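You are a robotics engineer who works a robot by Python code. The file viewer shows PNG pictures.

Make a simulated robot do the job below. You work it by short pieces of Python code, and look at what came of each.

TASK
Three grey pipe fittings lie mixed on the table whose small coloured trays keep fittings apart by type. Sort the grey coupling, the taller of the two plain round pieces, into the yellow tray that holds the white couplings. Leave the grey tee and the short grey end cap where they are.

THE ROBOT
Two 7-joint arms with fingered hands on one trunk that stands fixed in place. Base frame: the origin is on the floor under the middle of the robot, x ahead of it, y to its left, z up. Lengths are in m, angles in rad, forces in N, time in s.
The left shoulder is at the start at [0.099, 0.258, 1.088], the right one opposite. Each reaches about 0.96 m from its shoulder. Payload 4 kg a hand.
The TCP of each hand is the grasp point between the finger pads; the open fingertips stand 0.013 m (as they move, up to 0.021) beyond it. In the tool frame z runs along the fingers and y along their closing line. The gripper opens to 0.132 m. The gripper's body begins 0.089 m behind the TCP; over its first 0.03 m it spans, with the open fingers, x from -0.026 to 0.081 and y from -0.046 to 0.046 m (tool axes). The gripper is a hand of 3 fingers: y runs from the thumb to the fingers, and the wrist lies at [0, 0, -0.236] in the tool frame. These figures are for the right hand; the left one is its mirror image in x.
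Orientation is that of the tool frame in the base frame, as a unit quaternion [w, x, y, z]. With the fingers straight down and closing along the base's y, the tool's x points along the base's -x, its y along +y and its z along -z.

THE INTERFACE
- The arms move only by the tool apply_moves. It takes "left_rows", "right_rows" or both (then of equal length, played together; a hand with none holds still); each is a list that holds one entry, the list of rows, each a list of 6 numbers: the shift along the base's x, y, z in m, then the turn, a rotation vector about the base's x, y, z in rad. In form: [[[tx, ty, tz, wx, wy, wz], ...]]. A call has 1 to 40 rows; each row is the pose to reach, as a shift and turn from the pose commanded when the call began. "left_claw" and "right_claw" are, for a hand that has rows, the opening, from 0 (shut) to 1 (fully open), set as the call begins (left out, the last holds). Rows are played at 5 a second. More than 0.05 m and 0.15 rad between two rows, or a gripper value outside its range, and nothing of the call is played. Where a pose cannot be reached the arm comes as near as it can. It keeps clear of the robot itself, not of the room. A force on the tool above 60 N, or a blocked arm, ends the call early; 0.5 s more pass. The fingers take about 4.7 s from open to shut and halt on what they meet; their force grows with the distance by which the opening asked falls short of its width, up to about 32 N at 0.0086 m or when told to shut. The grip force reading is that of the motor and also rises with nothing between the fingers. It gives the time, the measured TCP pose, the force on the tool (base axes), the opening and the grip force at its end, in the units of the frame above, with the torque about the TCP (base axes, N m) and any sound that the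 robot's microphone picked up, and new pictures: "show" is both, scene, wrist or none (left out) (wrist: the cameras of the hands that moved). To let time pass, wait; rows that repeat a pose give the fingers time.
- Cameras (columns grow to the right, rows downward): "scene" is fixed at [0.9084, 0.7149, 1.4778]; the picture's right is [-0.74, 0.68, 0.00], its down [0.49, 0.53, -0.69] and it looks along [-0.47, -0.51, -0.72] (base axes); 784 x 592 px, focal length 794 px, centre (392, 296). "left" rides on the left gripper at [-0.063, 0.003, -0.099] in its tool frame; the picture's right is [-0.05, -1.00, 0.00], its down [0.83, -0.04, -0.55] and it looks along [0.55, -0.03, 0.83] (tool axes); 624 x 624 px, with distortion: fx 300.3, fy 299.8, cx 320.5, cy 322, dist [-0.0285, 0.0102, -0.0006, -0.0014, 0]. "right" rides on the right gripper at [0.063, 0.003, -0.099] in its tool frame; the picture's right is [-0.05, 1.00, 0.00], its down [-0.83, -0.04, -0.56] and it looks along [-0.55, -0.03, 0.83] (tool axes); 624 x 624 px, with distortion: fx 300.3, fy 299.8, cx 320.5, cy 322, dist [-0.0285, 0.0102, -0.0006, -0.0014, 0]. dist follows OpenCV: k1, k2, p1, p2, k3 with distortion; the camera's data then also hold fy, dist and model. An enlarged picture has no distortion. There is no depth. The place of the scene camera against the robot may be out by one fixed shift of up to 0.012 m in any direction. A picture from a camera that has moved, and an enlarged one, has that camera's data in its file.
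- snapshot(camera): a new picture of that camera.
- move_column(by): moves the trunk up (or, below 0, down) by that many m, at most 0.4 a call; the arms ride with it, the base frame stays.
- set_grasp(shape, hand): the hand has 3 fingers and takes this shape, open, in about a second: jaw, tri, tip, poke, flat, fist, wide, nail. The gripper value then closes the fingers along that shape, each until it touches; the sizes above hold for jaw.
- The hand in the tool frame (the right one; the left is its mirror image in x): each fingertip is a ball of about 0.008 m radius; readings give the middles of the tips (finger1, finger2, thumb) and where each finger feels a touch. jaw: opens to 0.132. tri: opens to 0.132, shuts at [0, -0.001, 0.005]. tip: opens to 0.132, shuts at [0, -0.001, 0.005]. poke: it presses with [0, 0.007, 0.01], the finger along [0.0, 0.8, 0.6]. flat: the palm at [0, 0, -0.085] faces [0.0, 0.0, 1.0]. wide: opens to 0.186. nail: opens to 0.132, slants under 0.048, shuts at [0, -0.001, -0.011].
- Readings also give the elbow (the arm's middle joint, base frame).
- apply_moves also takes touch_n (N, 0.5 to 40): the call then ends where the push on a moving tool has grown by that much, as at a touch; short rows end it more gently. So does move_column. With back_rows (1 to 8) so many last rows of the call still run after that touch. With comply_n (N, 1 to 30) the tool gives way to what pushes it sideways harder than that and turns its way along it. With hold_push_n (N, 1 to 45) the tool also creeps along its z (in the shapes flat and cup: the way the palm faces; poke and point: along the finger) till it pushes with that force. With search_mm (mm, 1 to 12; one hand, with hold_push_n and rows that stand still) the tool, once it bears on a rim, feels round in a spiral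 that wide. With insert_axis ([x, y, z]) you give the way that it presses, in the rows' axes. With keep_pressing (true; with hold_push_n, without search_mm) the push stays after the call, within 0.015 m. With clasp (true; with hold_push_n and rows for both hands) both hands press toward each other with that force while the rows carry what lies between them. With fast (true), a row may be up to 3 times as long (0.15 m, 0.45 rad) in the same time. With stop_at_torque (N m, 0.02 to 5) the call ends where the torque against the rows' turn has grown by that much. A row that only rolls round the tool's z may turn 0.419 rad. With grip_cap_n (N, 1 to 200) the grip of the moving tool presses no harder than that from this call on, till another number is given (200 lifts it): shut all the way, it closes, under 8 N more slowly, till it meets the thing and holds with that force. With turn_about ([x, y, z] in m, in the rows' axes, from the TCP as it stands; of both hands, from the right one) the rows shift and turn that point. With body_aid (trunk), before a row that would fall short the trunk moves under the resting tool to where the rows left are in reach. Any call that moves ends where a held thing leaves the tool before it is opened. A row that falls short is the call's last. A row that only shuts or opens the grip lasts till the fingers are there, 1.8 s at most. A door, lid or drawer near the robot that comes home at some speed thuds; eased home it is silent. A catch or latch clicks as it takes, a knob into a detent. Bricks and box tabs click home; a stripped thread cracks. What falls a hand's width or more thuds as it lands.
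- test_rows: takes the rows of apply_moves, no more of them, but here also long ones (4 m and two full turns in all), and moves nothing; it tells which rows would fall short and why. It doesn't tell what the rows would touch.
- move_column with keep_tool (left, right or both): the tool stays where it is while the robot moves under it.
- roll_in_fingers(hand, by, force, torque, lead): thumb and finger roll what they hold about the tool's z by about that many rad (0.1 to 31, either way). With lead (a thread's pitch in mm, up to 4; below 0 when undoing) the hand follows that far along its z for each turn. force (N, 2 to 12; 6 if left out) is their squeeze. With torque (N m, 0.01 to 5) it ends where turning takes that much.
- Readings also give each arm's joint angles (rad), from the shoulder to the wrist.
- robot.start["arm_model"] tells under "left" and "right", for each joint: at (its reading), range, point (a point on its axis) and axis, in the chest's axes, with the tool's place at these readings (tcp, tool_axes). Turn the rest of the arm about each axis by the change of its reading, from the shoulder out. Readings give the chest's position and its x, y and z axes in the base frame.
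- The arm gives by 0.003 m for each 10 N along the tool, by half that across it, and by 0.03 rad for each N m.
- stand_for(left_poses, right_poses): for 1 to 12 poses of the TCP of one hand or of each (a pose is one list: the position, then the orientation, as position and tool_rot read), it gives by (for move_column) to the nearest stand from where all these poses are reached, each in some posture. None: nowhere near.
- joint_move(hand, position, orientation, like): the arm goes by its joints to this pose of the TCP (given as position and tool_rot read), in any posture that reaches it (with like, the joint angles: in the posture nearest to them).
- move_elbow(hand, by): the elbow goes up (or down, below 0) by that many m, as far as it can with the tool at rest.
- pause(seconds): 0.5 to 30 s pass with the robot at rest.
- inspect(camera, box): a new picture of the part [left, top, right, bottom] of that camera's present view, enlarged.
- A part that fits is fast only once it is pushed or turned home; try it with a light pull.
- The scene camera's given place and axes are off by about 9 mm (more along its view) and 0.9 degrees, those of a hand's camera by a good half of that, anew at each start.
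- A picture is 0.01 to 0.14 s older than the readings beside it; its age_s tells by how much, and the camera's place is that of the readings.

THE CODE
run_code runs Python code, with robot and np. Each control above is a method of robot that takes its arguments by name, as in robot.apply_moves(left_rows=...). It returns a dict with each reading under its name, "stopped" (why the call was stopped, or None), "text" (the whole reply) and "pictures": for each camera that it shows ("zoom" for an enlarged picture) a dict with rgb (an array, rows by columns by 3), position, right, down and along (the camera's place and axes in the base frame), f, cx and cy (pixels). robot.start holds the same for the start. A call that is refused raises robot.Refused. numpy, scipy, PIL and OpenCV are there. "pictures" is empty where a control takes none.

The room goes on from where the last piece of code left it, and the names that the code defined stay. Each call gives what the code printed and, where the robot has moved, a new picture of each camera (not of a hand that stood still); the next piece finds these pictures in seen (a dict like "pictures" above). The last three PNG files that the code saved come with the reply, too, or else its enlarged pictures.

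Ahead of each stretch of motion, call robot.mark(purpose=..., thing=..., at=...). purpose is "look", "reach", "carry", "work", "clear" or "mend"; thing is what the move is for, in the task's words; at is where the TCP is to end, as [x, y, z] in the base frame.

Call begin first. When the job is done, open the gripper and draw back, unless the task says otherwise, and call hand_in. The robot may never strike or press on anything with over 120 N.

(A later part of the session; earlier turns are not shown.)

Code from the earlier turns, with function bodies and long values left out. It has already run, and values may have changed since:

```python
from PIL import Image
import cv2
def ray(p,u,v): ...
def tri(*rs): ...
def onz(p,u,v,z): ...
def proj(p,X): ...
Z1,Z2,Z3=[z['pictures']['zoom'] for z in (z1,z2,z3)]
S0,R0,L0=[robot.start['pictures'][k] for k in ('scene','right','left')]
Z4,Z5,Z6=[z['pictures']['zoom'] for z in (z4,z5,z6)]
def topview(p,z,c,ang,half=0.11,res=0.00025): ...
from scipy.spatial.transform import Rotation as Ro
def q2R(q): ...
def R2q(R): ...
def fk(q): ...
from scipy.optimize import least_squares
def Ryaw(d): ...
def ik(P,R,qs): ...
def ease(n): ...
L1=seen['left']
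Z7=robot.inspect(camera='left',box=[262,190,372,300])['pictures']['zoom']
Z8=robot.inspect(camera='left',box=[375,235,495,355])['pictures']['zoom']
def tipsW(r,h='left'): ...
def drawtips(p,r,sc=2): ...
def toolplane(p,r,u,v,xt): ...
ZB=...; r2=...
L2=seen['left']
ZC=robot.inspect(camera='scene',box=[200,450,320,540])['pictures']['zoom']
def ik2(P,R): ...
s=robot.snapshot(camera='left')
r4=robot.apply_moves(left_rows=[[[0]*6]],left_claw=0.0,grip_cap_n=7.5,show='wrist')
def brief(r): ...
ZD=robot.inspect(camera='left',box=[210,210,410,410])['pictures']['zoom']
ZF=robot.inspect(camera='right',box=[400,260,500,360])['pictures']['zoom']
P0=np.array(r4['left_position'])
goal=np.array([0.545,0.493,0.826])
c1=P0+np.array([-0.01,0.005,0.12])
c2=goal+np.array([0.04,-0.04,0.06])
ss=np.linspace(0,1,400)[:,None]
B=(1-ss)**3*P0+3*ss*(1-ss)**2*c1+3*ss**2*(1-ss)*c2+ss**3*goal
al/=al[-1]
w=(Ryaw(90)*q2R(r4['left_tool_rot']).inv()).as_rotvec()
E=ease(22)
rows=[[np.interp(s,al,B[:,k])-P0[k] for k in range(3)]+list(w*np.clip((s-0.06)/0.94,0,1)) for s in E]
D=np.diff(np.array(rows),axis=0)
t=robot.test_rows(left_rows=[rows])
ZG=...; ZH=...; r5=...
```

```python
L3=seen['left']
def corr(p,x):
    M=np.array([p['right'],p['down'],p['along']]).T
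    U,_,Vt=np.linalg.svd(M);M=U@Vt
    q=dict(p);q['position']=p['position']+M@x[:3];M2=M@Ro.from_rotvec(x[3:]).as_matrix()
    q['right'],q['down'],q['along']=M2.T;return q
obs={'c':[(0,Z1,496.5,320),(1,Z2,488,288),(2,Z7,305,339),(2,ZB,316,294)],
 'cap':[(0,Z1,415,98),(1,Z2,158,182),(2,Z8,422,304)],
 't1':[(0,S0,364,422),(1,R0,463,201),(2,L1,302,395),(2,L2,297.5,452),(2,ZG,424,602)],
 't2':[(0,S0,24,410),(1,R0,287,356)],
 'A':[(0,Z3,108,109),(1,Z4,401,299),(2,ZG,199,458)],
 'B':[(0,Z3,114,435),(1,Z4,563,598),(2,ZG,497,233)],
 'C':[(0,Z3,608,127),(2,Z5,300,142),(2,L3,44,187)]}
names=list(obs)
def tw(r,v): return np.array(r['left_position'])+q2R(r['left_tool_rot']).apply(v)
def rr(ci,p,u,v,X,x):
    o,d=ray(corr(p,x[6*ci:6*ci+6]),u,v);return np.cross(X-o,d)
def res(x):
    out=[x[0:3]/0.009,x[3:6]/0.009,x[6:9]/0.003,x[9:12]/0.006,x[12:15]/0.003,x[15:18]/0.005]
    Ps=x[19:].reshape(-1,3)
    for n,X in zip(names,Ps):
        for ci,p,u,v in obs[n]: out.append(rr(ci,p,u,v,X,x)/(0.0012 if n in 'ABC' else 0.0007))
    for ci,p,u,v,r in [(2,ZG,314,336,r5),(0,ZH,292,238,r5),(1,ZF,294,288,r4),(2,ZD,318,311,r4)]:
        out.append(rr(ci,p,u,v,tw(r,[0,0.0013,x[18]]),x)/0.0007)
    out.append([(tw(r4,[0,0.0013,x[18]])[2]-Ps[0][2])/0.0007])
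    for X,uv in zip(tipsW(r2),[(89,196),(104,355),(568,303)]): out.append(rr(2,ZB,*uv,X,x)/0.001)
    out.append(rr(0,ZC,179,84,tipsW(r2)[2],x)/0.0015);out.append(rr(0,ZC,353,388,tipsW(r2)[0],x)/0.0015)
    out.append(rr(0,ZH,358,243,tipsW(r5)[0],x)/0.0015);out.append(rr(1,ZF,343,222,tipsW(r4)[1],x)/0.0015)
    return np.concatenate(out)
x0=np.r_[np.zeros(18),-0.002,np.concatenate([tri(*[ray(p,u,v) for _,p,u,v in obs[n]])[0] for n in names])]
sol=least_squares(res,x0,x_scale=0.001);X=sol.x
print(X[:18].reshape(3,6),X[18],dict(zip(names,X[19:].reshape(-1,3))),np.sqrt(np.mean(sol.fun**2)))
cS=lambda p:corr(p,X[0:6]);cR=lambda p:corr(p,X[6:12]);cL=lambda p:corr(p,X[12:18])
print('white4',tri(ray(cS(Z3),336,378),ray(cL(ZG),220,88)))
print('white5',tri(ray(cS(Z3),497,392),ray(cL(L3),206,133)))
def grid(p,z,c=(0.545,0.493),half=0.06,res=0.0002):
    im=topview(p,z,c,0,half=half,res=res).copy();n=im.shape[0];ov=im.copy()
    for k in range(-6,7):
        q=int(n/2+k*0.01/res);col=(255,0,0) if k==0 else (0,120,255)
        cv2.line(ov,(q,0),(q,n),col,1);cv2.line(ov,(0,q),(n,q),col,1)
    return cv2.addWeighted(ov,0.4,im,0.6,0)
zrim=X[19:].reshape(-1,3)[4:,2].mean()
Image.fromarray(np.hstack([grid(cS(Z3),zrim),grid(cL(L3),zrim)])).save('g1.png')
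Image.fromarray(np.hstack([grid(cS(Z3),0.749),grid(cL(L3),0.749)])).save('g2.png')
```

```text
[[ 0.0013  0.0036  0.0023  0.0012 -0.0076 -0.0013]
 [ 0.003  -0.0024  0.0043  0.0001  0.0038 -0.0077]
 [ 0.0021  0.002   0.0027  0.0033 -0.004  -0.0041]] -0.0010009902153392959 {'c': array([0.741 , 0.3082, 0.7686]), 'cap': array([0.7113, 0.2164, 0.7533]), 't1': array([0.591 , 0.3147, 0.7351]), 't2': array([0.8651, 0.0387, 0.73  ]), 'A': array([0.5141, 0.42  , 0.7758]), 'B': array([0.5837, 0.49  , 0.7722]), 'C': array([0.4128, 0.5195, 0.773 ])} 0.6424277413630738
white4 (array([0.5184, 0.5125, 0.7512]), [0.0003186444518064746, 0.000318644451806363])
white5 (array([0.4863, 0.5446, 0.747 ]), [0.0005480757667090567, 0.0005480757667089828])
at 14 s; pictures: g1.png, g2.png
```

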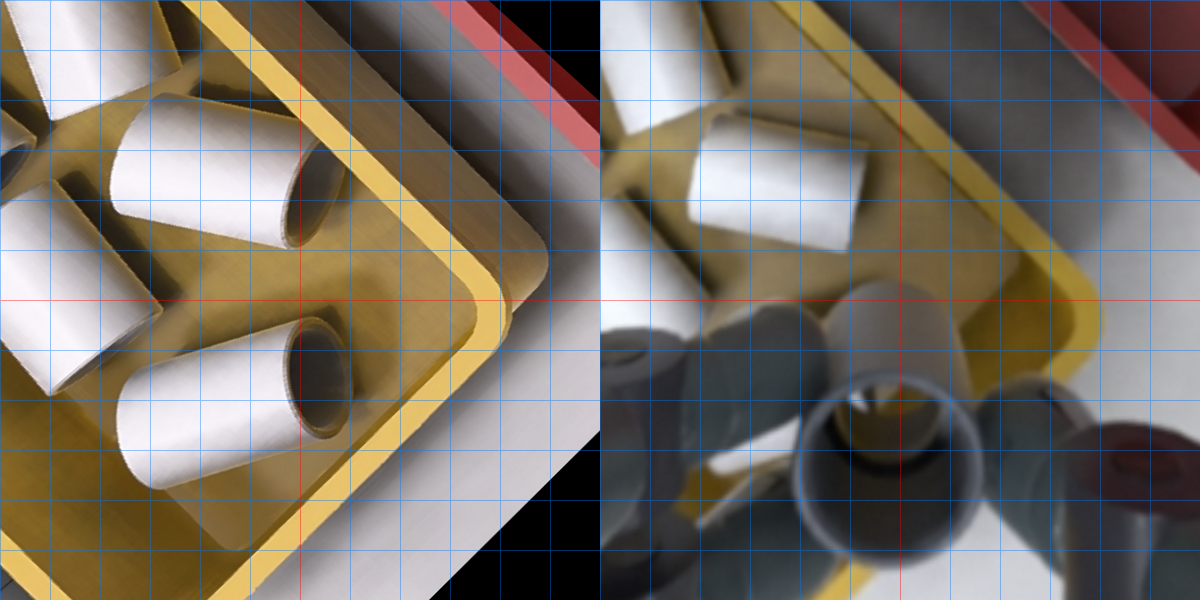

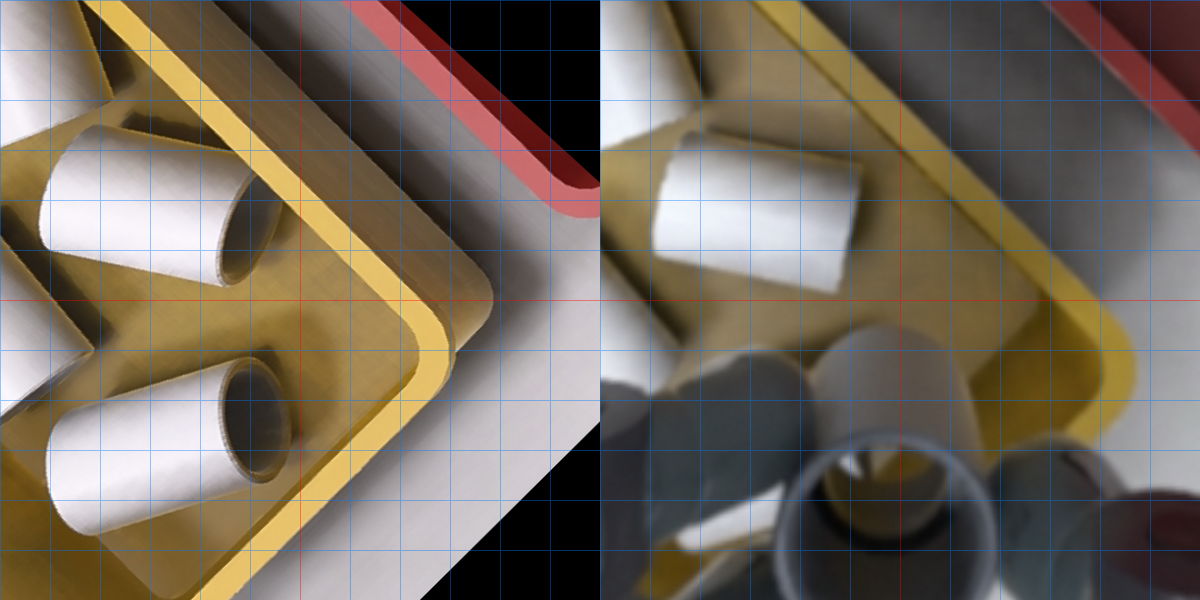

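```python
goal=np.array([0.5482,0.4897,0.7765]);d=goal-np.array(r5['left_position'])
rows=[[d[0]*min(1,s*2),d[1]*min(1,s*2),d[2]*s,0,0,0] for s in np.arange(1,11)/10]
robot.mark(purpose='carry',thing='grey coupling',at=goal.tolist())
r6=robot.apply_moves(left_rows=[rows],touch_n=2.5,show='both');brief(r6)
ZI=robot.inspect(camera='left',box=[180,170,440,430])['pictures']['zoom']
ZJ=robot.inspect(camera='scene',box=[460,430,600,540])['pictures']['zoom']
ZK=robot.inspect(camera='right',box=[524,100,624,200])['pictures']['zoom']
```

```text
t: 16.2
left_position: [0.5483, 0.4898, 0.7775]
left_tool_rot: [-0.003, -0.707, 0.708, 0.003]
left_force: [0.3, 1.2, 0.6]
left_ft_torque: [-0.01, 0.01, -0.01]
left_width: 0.0173
left_grip_force: 7.8
left_shape: jaw
left_fingertips: [[-0.0118, 0.0174, 0.0065], [0.0119, 0.0151, 0.0047], [0.0004, -0.0166, 0.0041]]
left_touch: [[-0.0089, 0.0127, 0.0063], [0.0085, 0.0113, 0.0064], [0.0004, -0.0102, 0.0043]]
left_joint angles: [-0.705, 1.824, 0.689, 1.578, -1.428, 1.271, 0.173]
left_elbow: [0.2008, 0.5831, 1.1259]
left joints allow a turn about the tool's z of: [3.142, -2.793]
at 16 s; pictures: scene, left, 075_zoom.png, 076_zoom.png, 077_zoom.png
```

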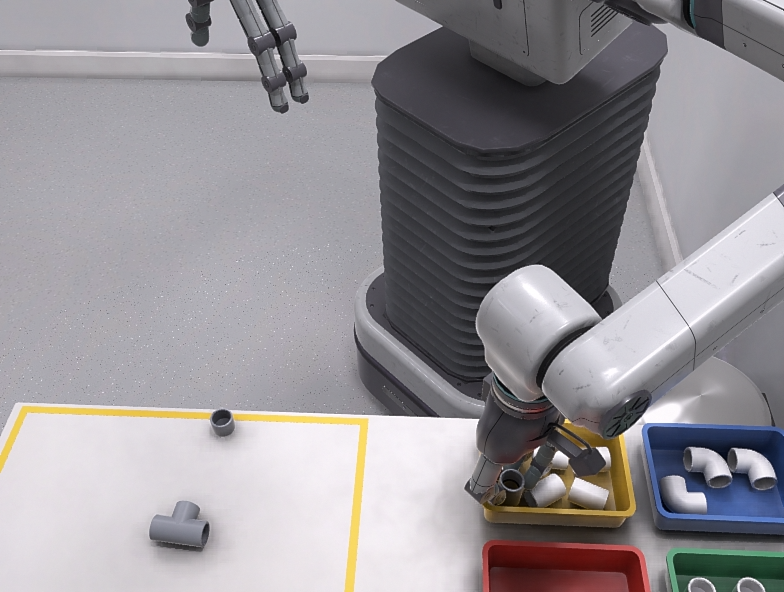

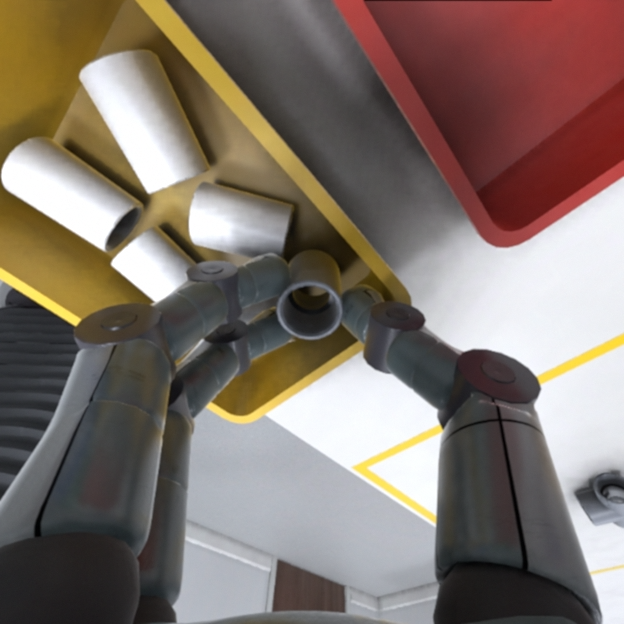

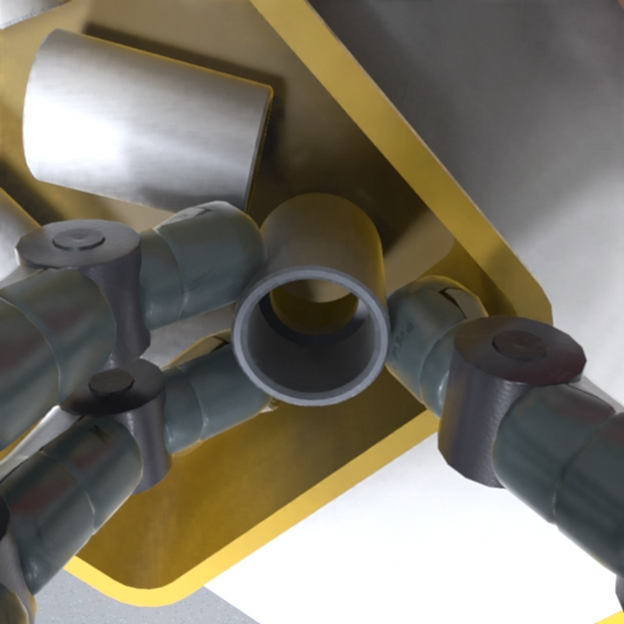

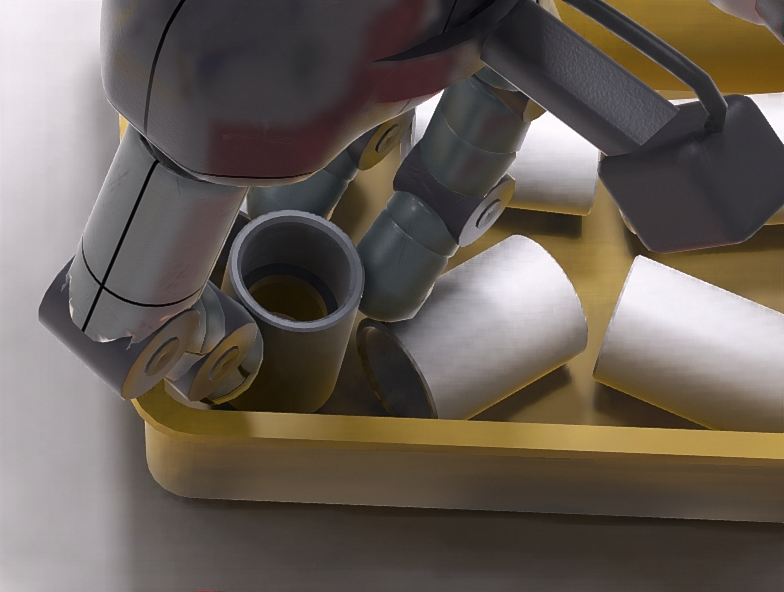

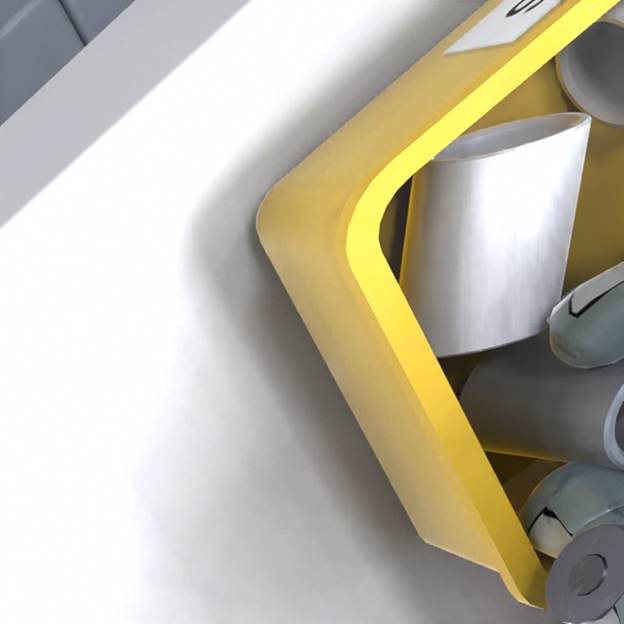

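```python
L4=seen['left']
print('floor corner',tri(ray(cL(ZG),443,175),ray(cL(ZI),455,245)))
print('w4 far corner',tri(ray(cL(ZG),305,56),ray(cL(ZI),272,87)))
print('w4 centre',tri(ray(cS(Z3),336,378),ray(cL(ZG),220,88),ray(cL(ZI),152,130)))
print('rim A',tri(ray(cL(ZG),199,458),ray(cL(ZI),146,597),ray(cS(Z3),108,109)))
print('tape',tri(ray(cL(ZG),424,602),ray(cL(L4),360,468),ray(cL(L2),297.5,452)))
print(tipsW(r6))
print('top',tri(ray(cL(ZI),311,335),ray(cS(ZJ),296,270)))
print('dip',tri(ray(cL(ZI),519,345),ray(cS(ZJ),228,362)))
print('rim inner',onz(cS(ZJ),156,406,0.7735),onz(cS(ZJ),156,406,0.776))
```

```text
floor corner (array([0.5724, 0.495 , 0.7524]), [0.00019381175490882236, 0.00019381175490883955])
w4 far corner (array([0.5374, 0.5188, 0.7429]), [0.00020848295759798337, 0.00020848295759802788])
w4 centre (array([0.5179, 0.5123, 0.7505]), [0.0002853653976274507, 0.000595448049051191, 0.0006111216364453805])
rim A (array([0.513 , 0.4196, 0.7751]), [0.00032122927187650706, 0.0002435326737241342, 0.00018849517737915773])
tape (array([0.5919, 0.3141, 0.736 ]), [0.0006215944432869275, 0.0006145028499909736, 0.0007881562810981092])
[[0.5309 0.5016 0.7711]
 [0.5331 0.4779 0.7729]
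 [0.5649 0.4894 0.7733]]
top (array([0.5468, 0.49  , 0.7787]), [0.00020337630487473859, 0.00020337630487478973])
dip (array([0.5759, 0.498 , 0.7912]), [0.0005085957407584228, 0.0005085957407584738])
rim inner [0.5837 0.4901 0.7735] [0.5849 0.4909 0.776 ]
at 16 s; pictures: none, as the robot has not moved
```

```python
robot.mark(purpose='clear',thing='grey coupling',at=list(r6['left_position']))
r7=robot.apply_moves(left_rows=[[[0]*6]],left_claw=0.185,show='both');brief(r7)
ZI2=robot.inspect(camera='left',box=[180,170,440,430])['pictures']['zoom']
ZJ2=robot.inspect(camera='scene',box=[460,430,600,540])['pictures']['zoom']
```

```text
t: 17.6
left_position: [0.5482, 0.4901, 0.7774]
left_tool_rot: [-0.002, -0.706, 0.708, 0.002]
left_force: [-0.6, 0.2, 0.3]
left_mean force: [-0.42, 0.29, 0.17]
left_ft_torque: [-0.03, 0.02, -0.01]
left_width: 0.0238
left_grip_force: 0.1
left_shape: jaw
left_fingertips: [[-0.0123, 0.021, 0.0059], [0.012, 0.019, 0.0044], [-0.0004, -0.0209, 0.0043]]
left_touch: [-, -, [0.0054, -0.0305, 0.0017]]
left_joint angles: [-0.705, 1.824, 0.689, 1.578, -1.428, 1.271, 0.173]
left_elbow: [0.1989, 0.582, 1.1222]
left joints allow a turn about the tool's z of: [3.142, -2.793]
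at 18 s; pictures: scene, left, 080_zoom.png, 081_zoom.png
```

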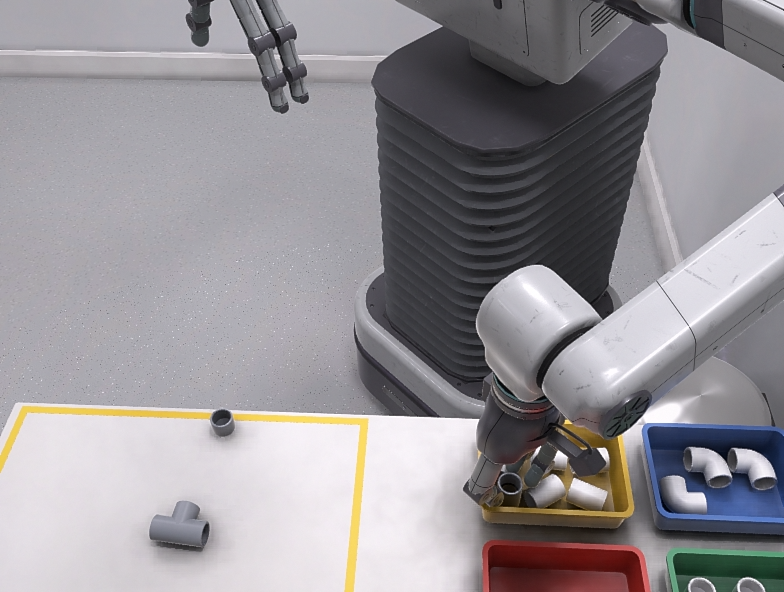

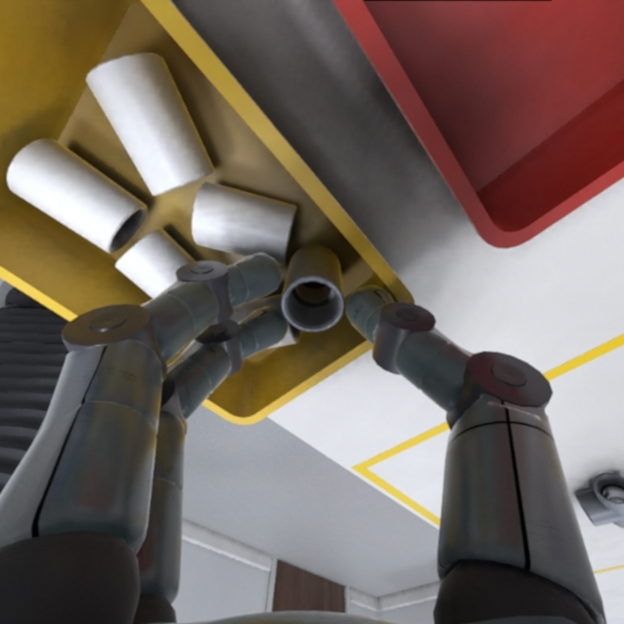

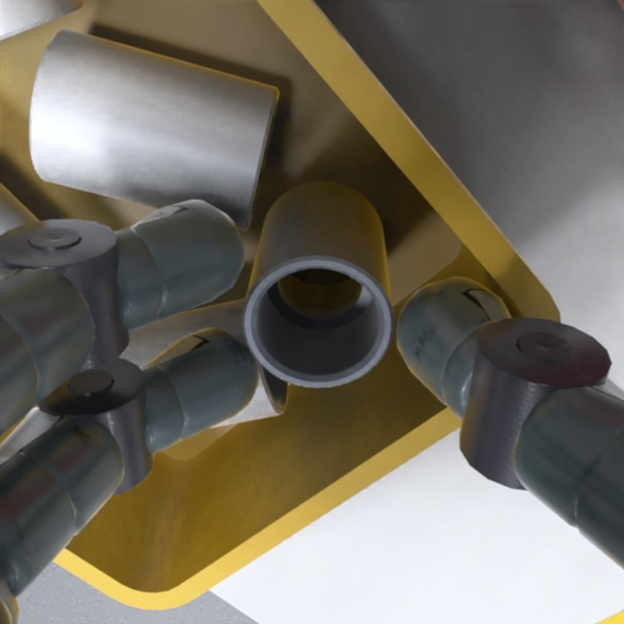

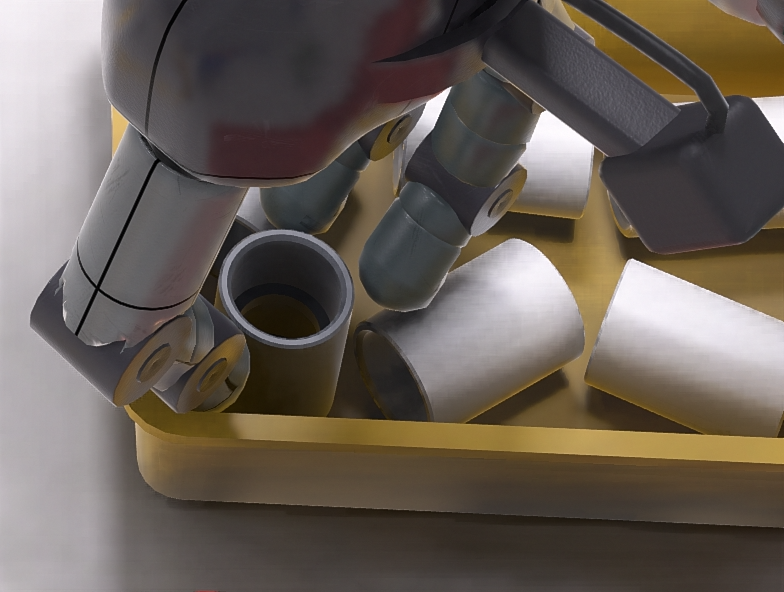

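```python
robot.mark(purpose='clear',thing='grey coupling',at=[0.548,0.490,0.935])
robot.apply_moves(left_rows=[[[0,0,z,0,0,0] for z in (0.008,0.024)]])
r8=robot.apply_moves(left_rows=[[[0,0,0.134*np.sin(np.pi/2*k/14),0,0,0] for k in range(1,15)]],left_claw=1.0,grip_cap_n=200,show='both');brief(r8)
ZL=robot.inspect(camera='scene',box=[460,390,660,550])['pictures']['zoom']
ZM=robot.inspect(camera='scene',box=[130,390,300,560])['pictures']['zoom']
ZN=robot.inspect(camera='left',box=[110,30,410,330])['pictures']['zoom']
```

```text
t: 21.6
left_position: [0.5487, 0.4888, 0.9335]
left_tool_rot: [-0.002, -0.706, 0.708, 0.002]
left_force: [0.1, -0.4, 0.1]
left_ft_torque: [0.0, -0.03, 0.0]
left_width: 0.1315
left_grip_force: 0.1
left_shape: jaw
left_fingertips: [[-0.0119, 0.0739, 0.0042], [0.0119, 0.0739, 0.0051], [0.0004, -0.0745, 0.0037]]
left_joint angles: [-0.473, 1.808, 0.817, 1.569, -1.398, 1.63, 0.169]
left_elbow: [0.1842, 0.5843, 1.1496]
left joints allow a turn about the tool's z of: [3.142, -2.793]
at 22 s; pictures: scene, left, 085_zoom.png, 086_zoom.png, 087_zoom.png
```

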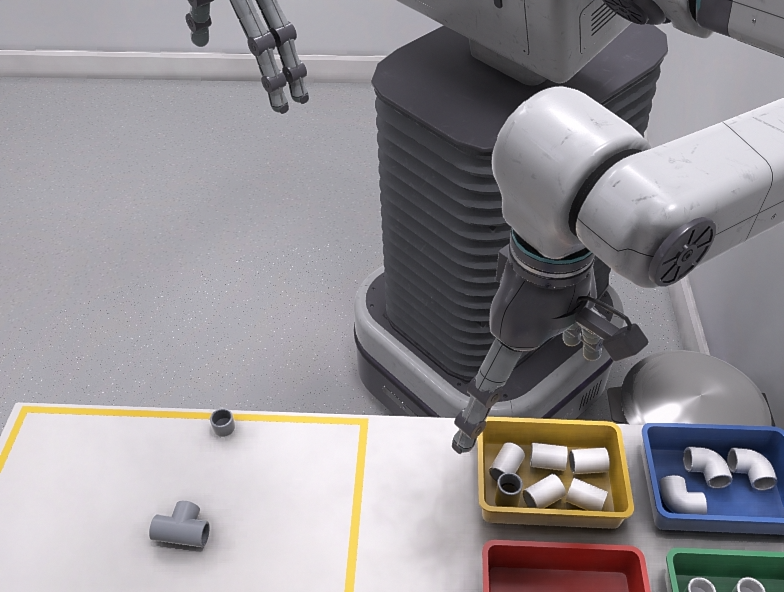

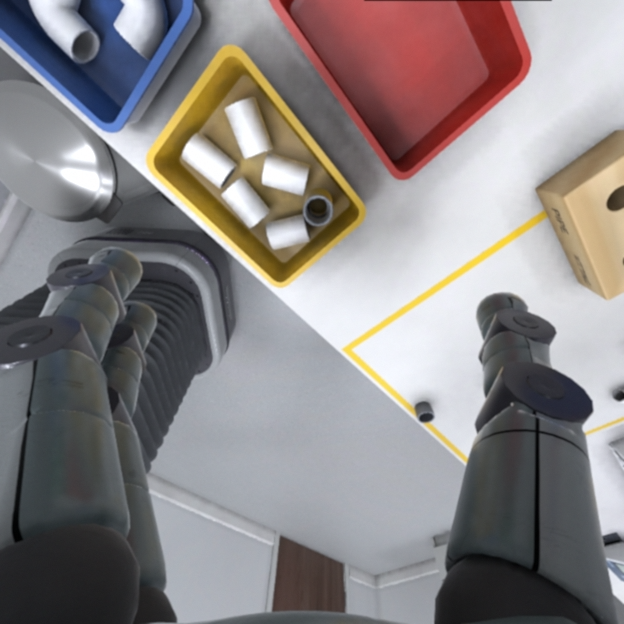

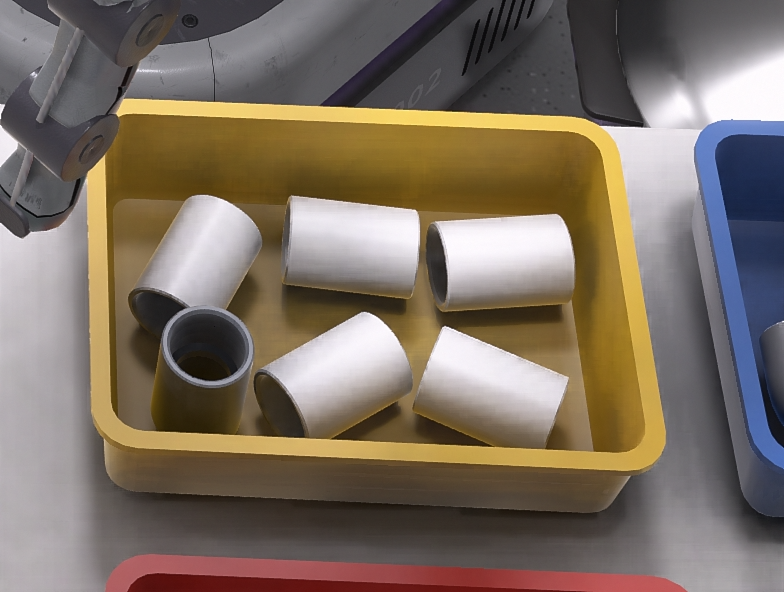

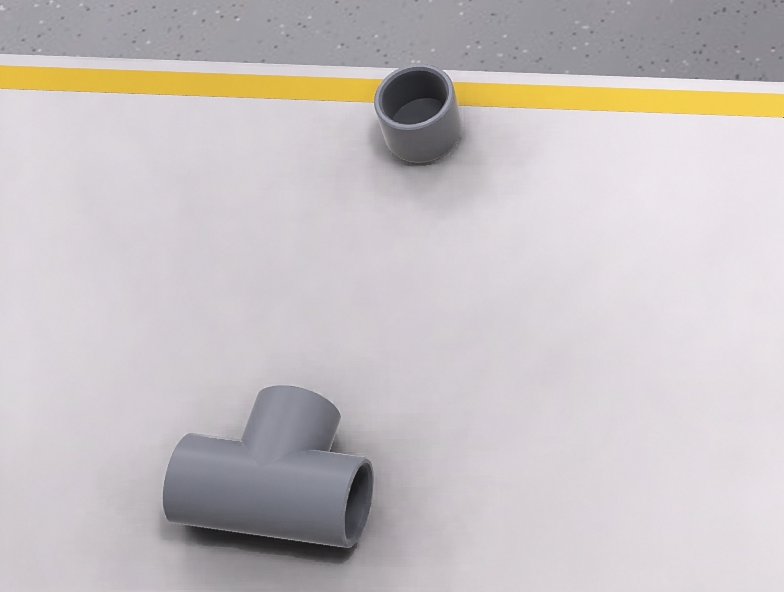

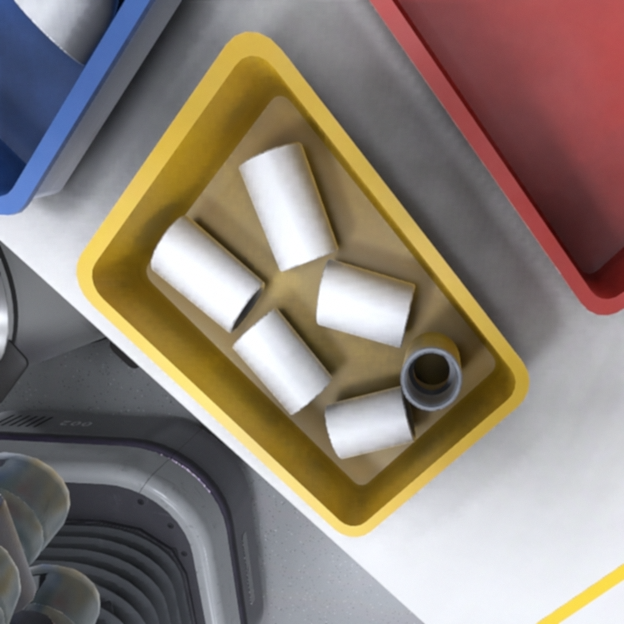

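Request:
hand_in()

```text
Handed in.
```

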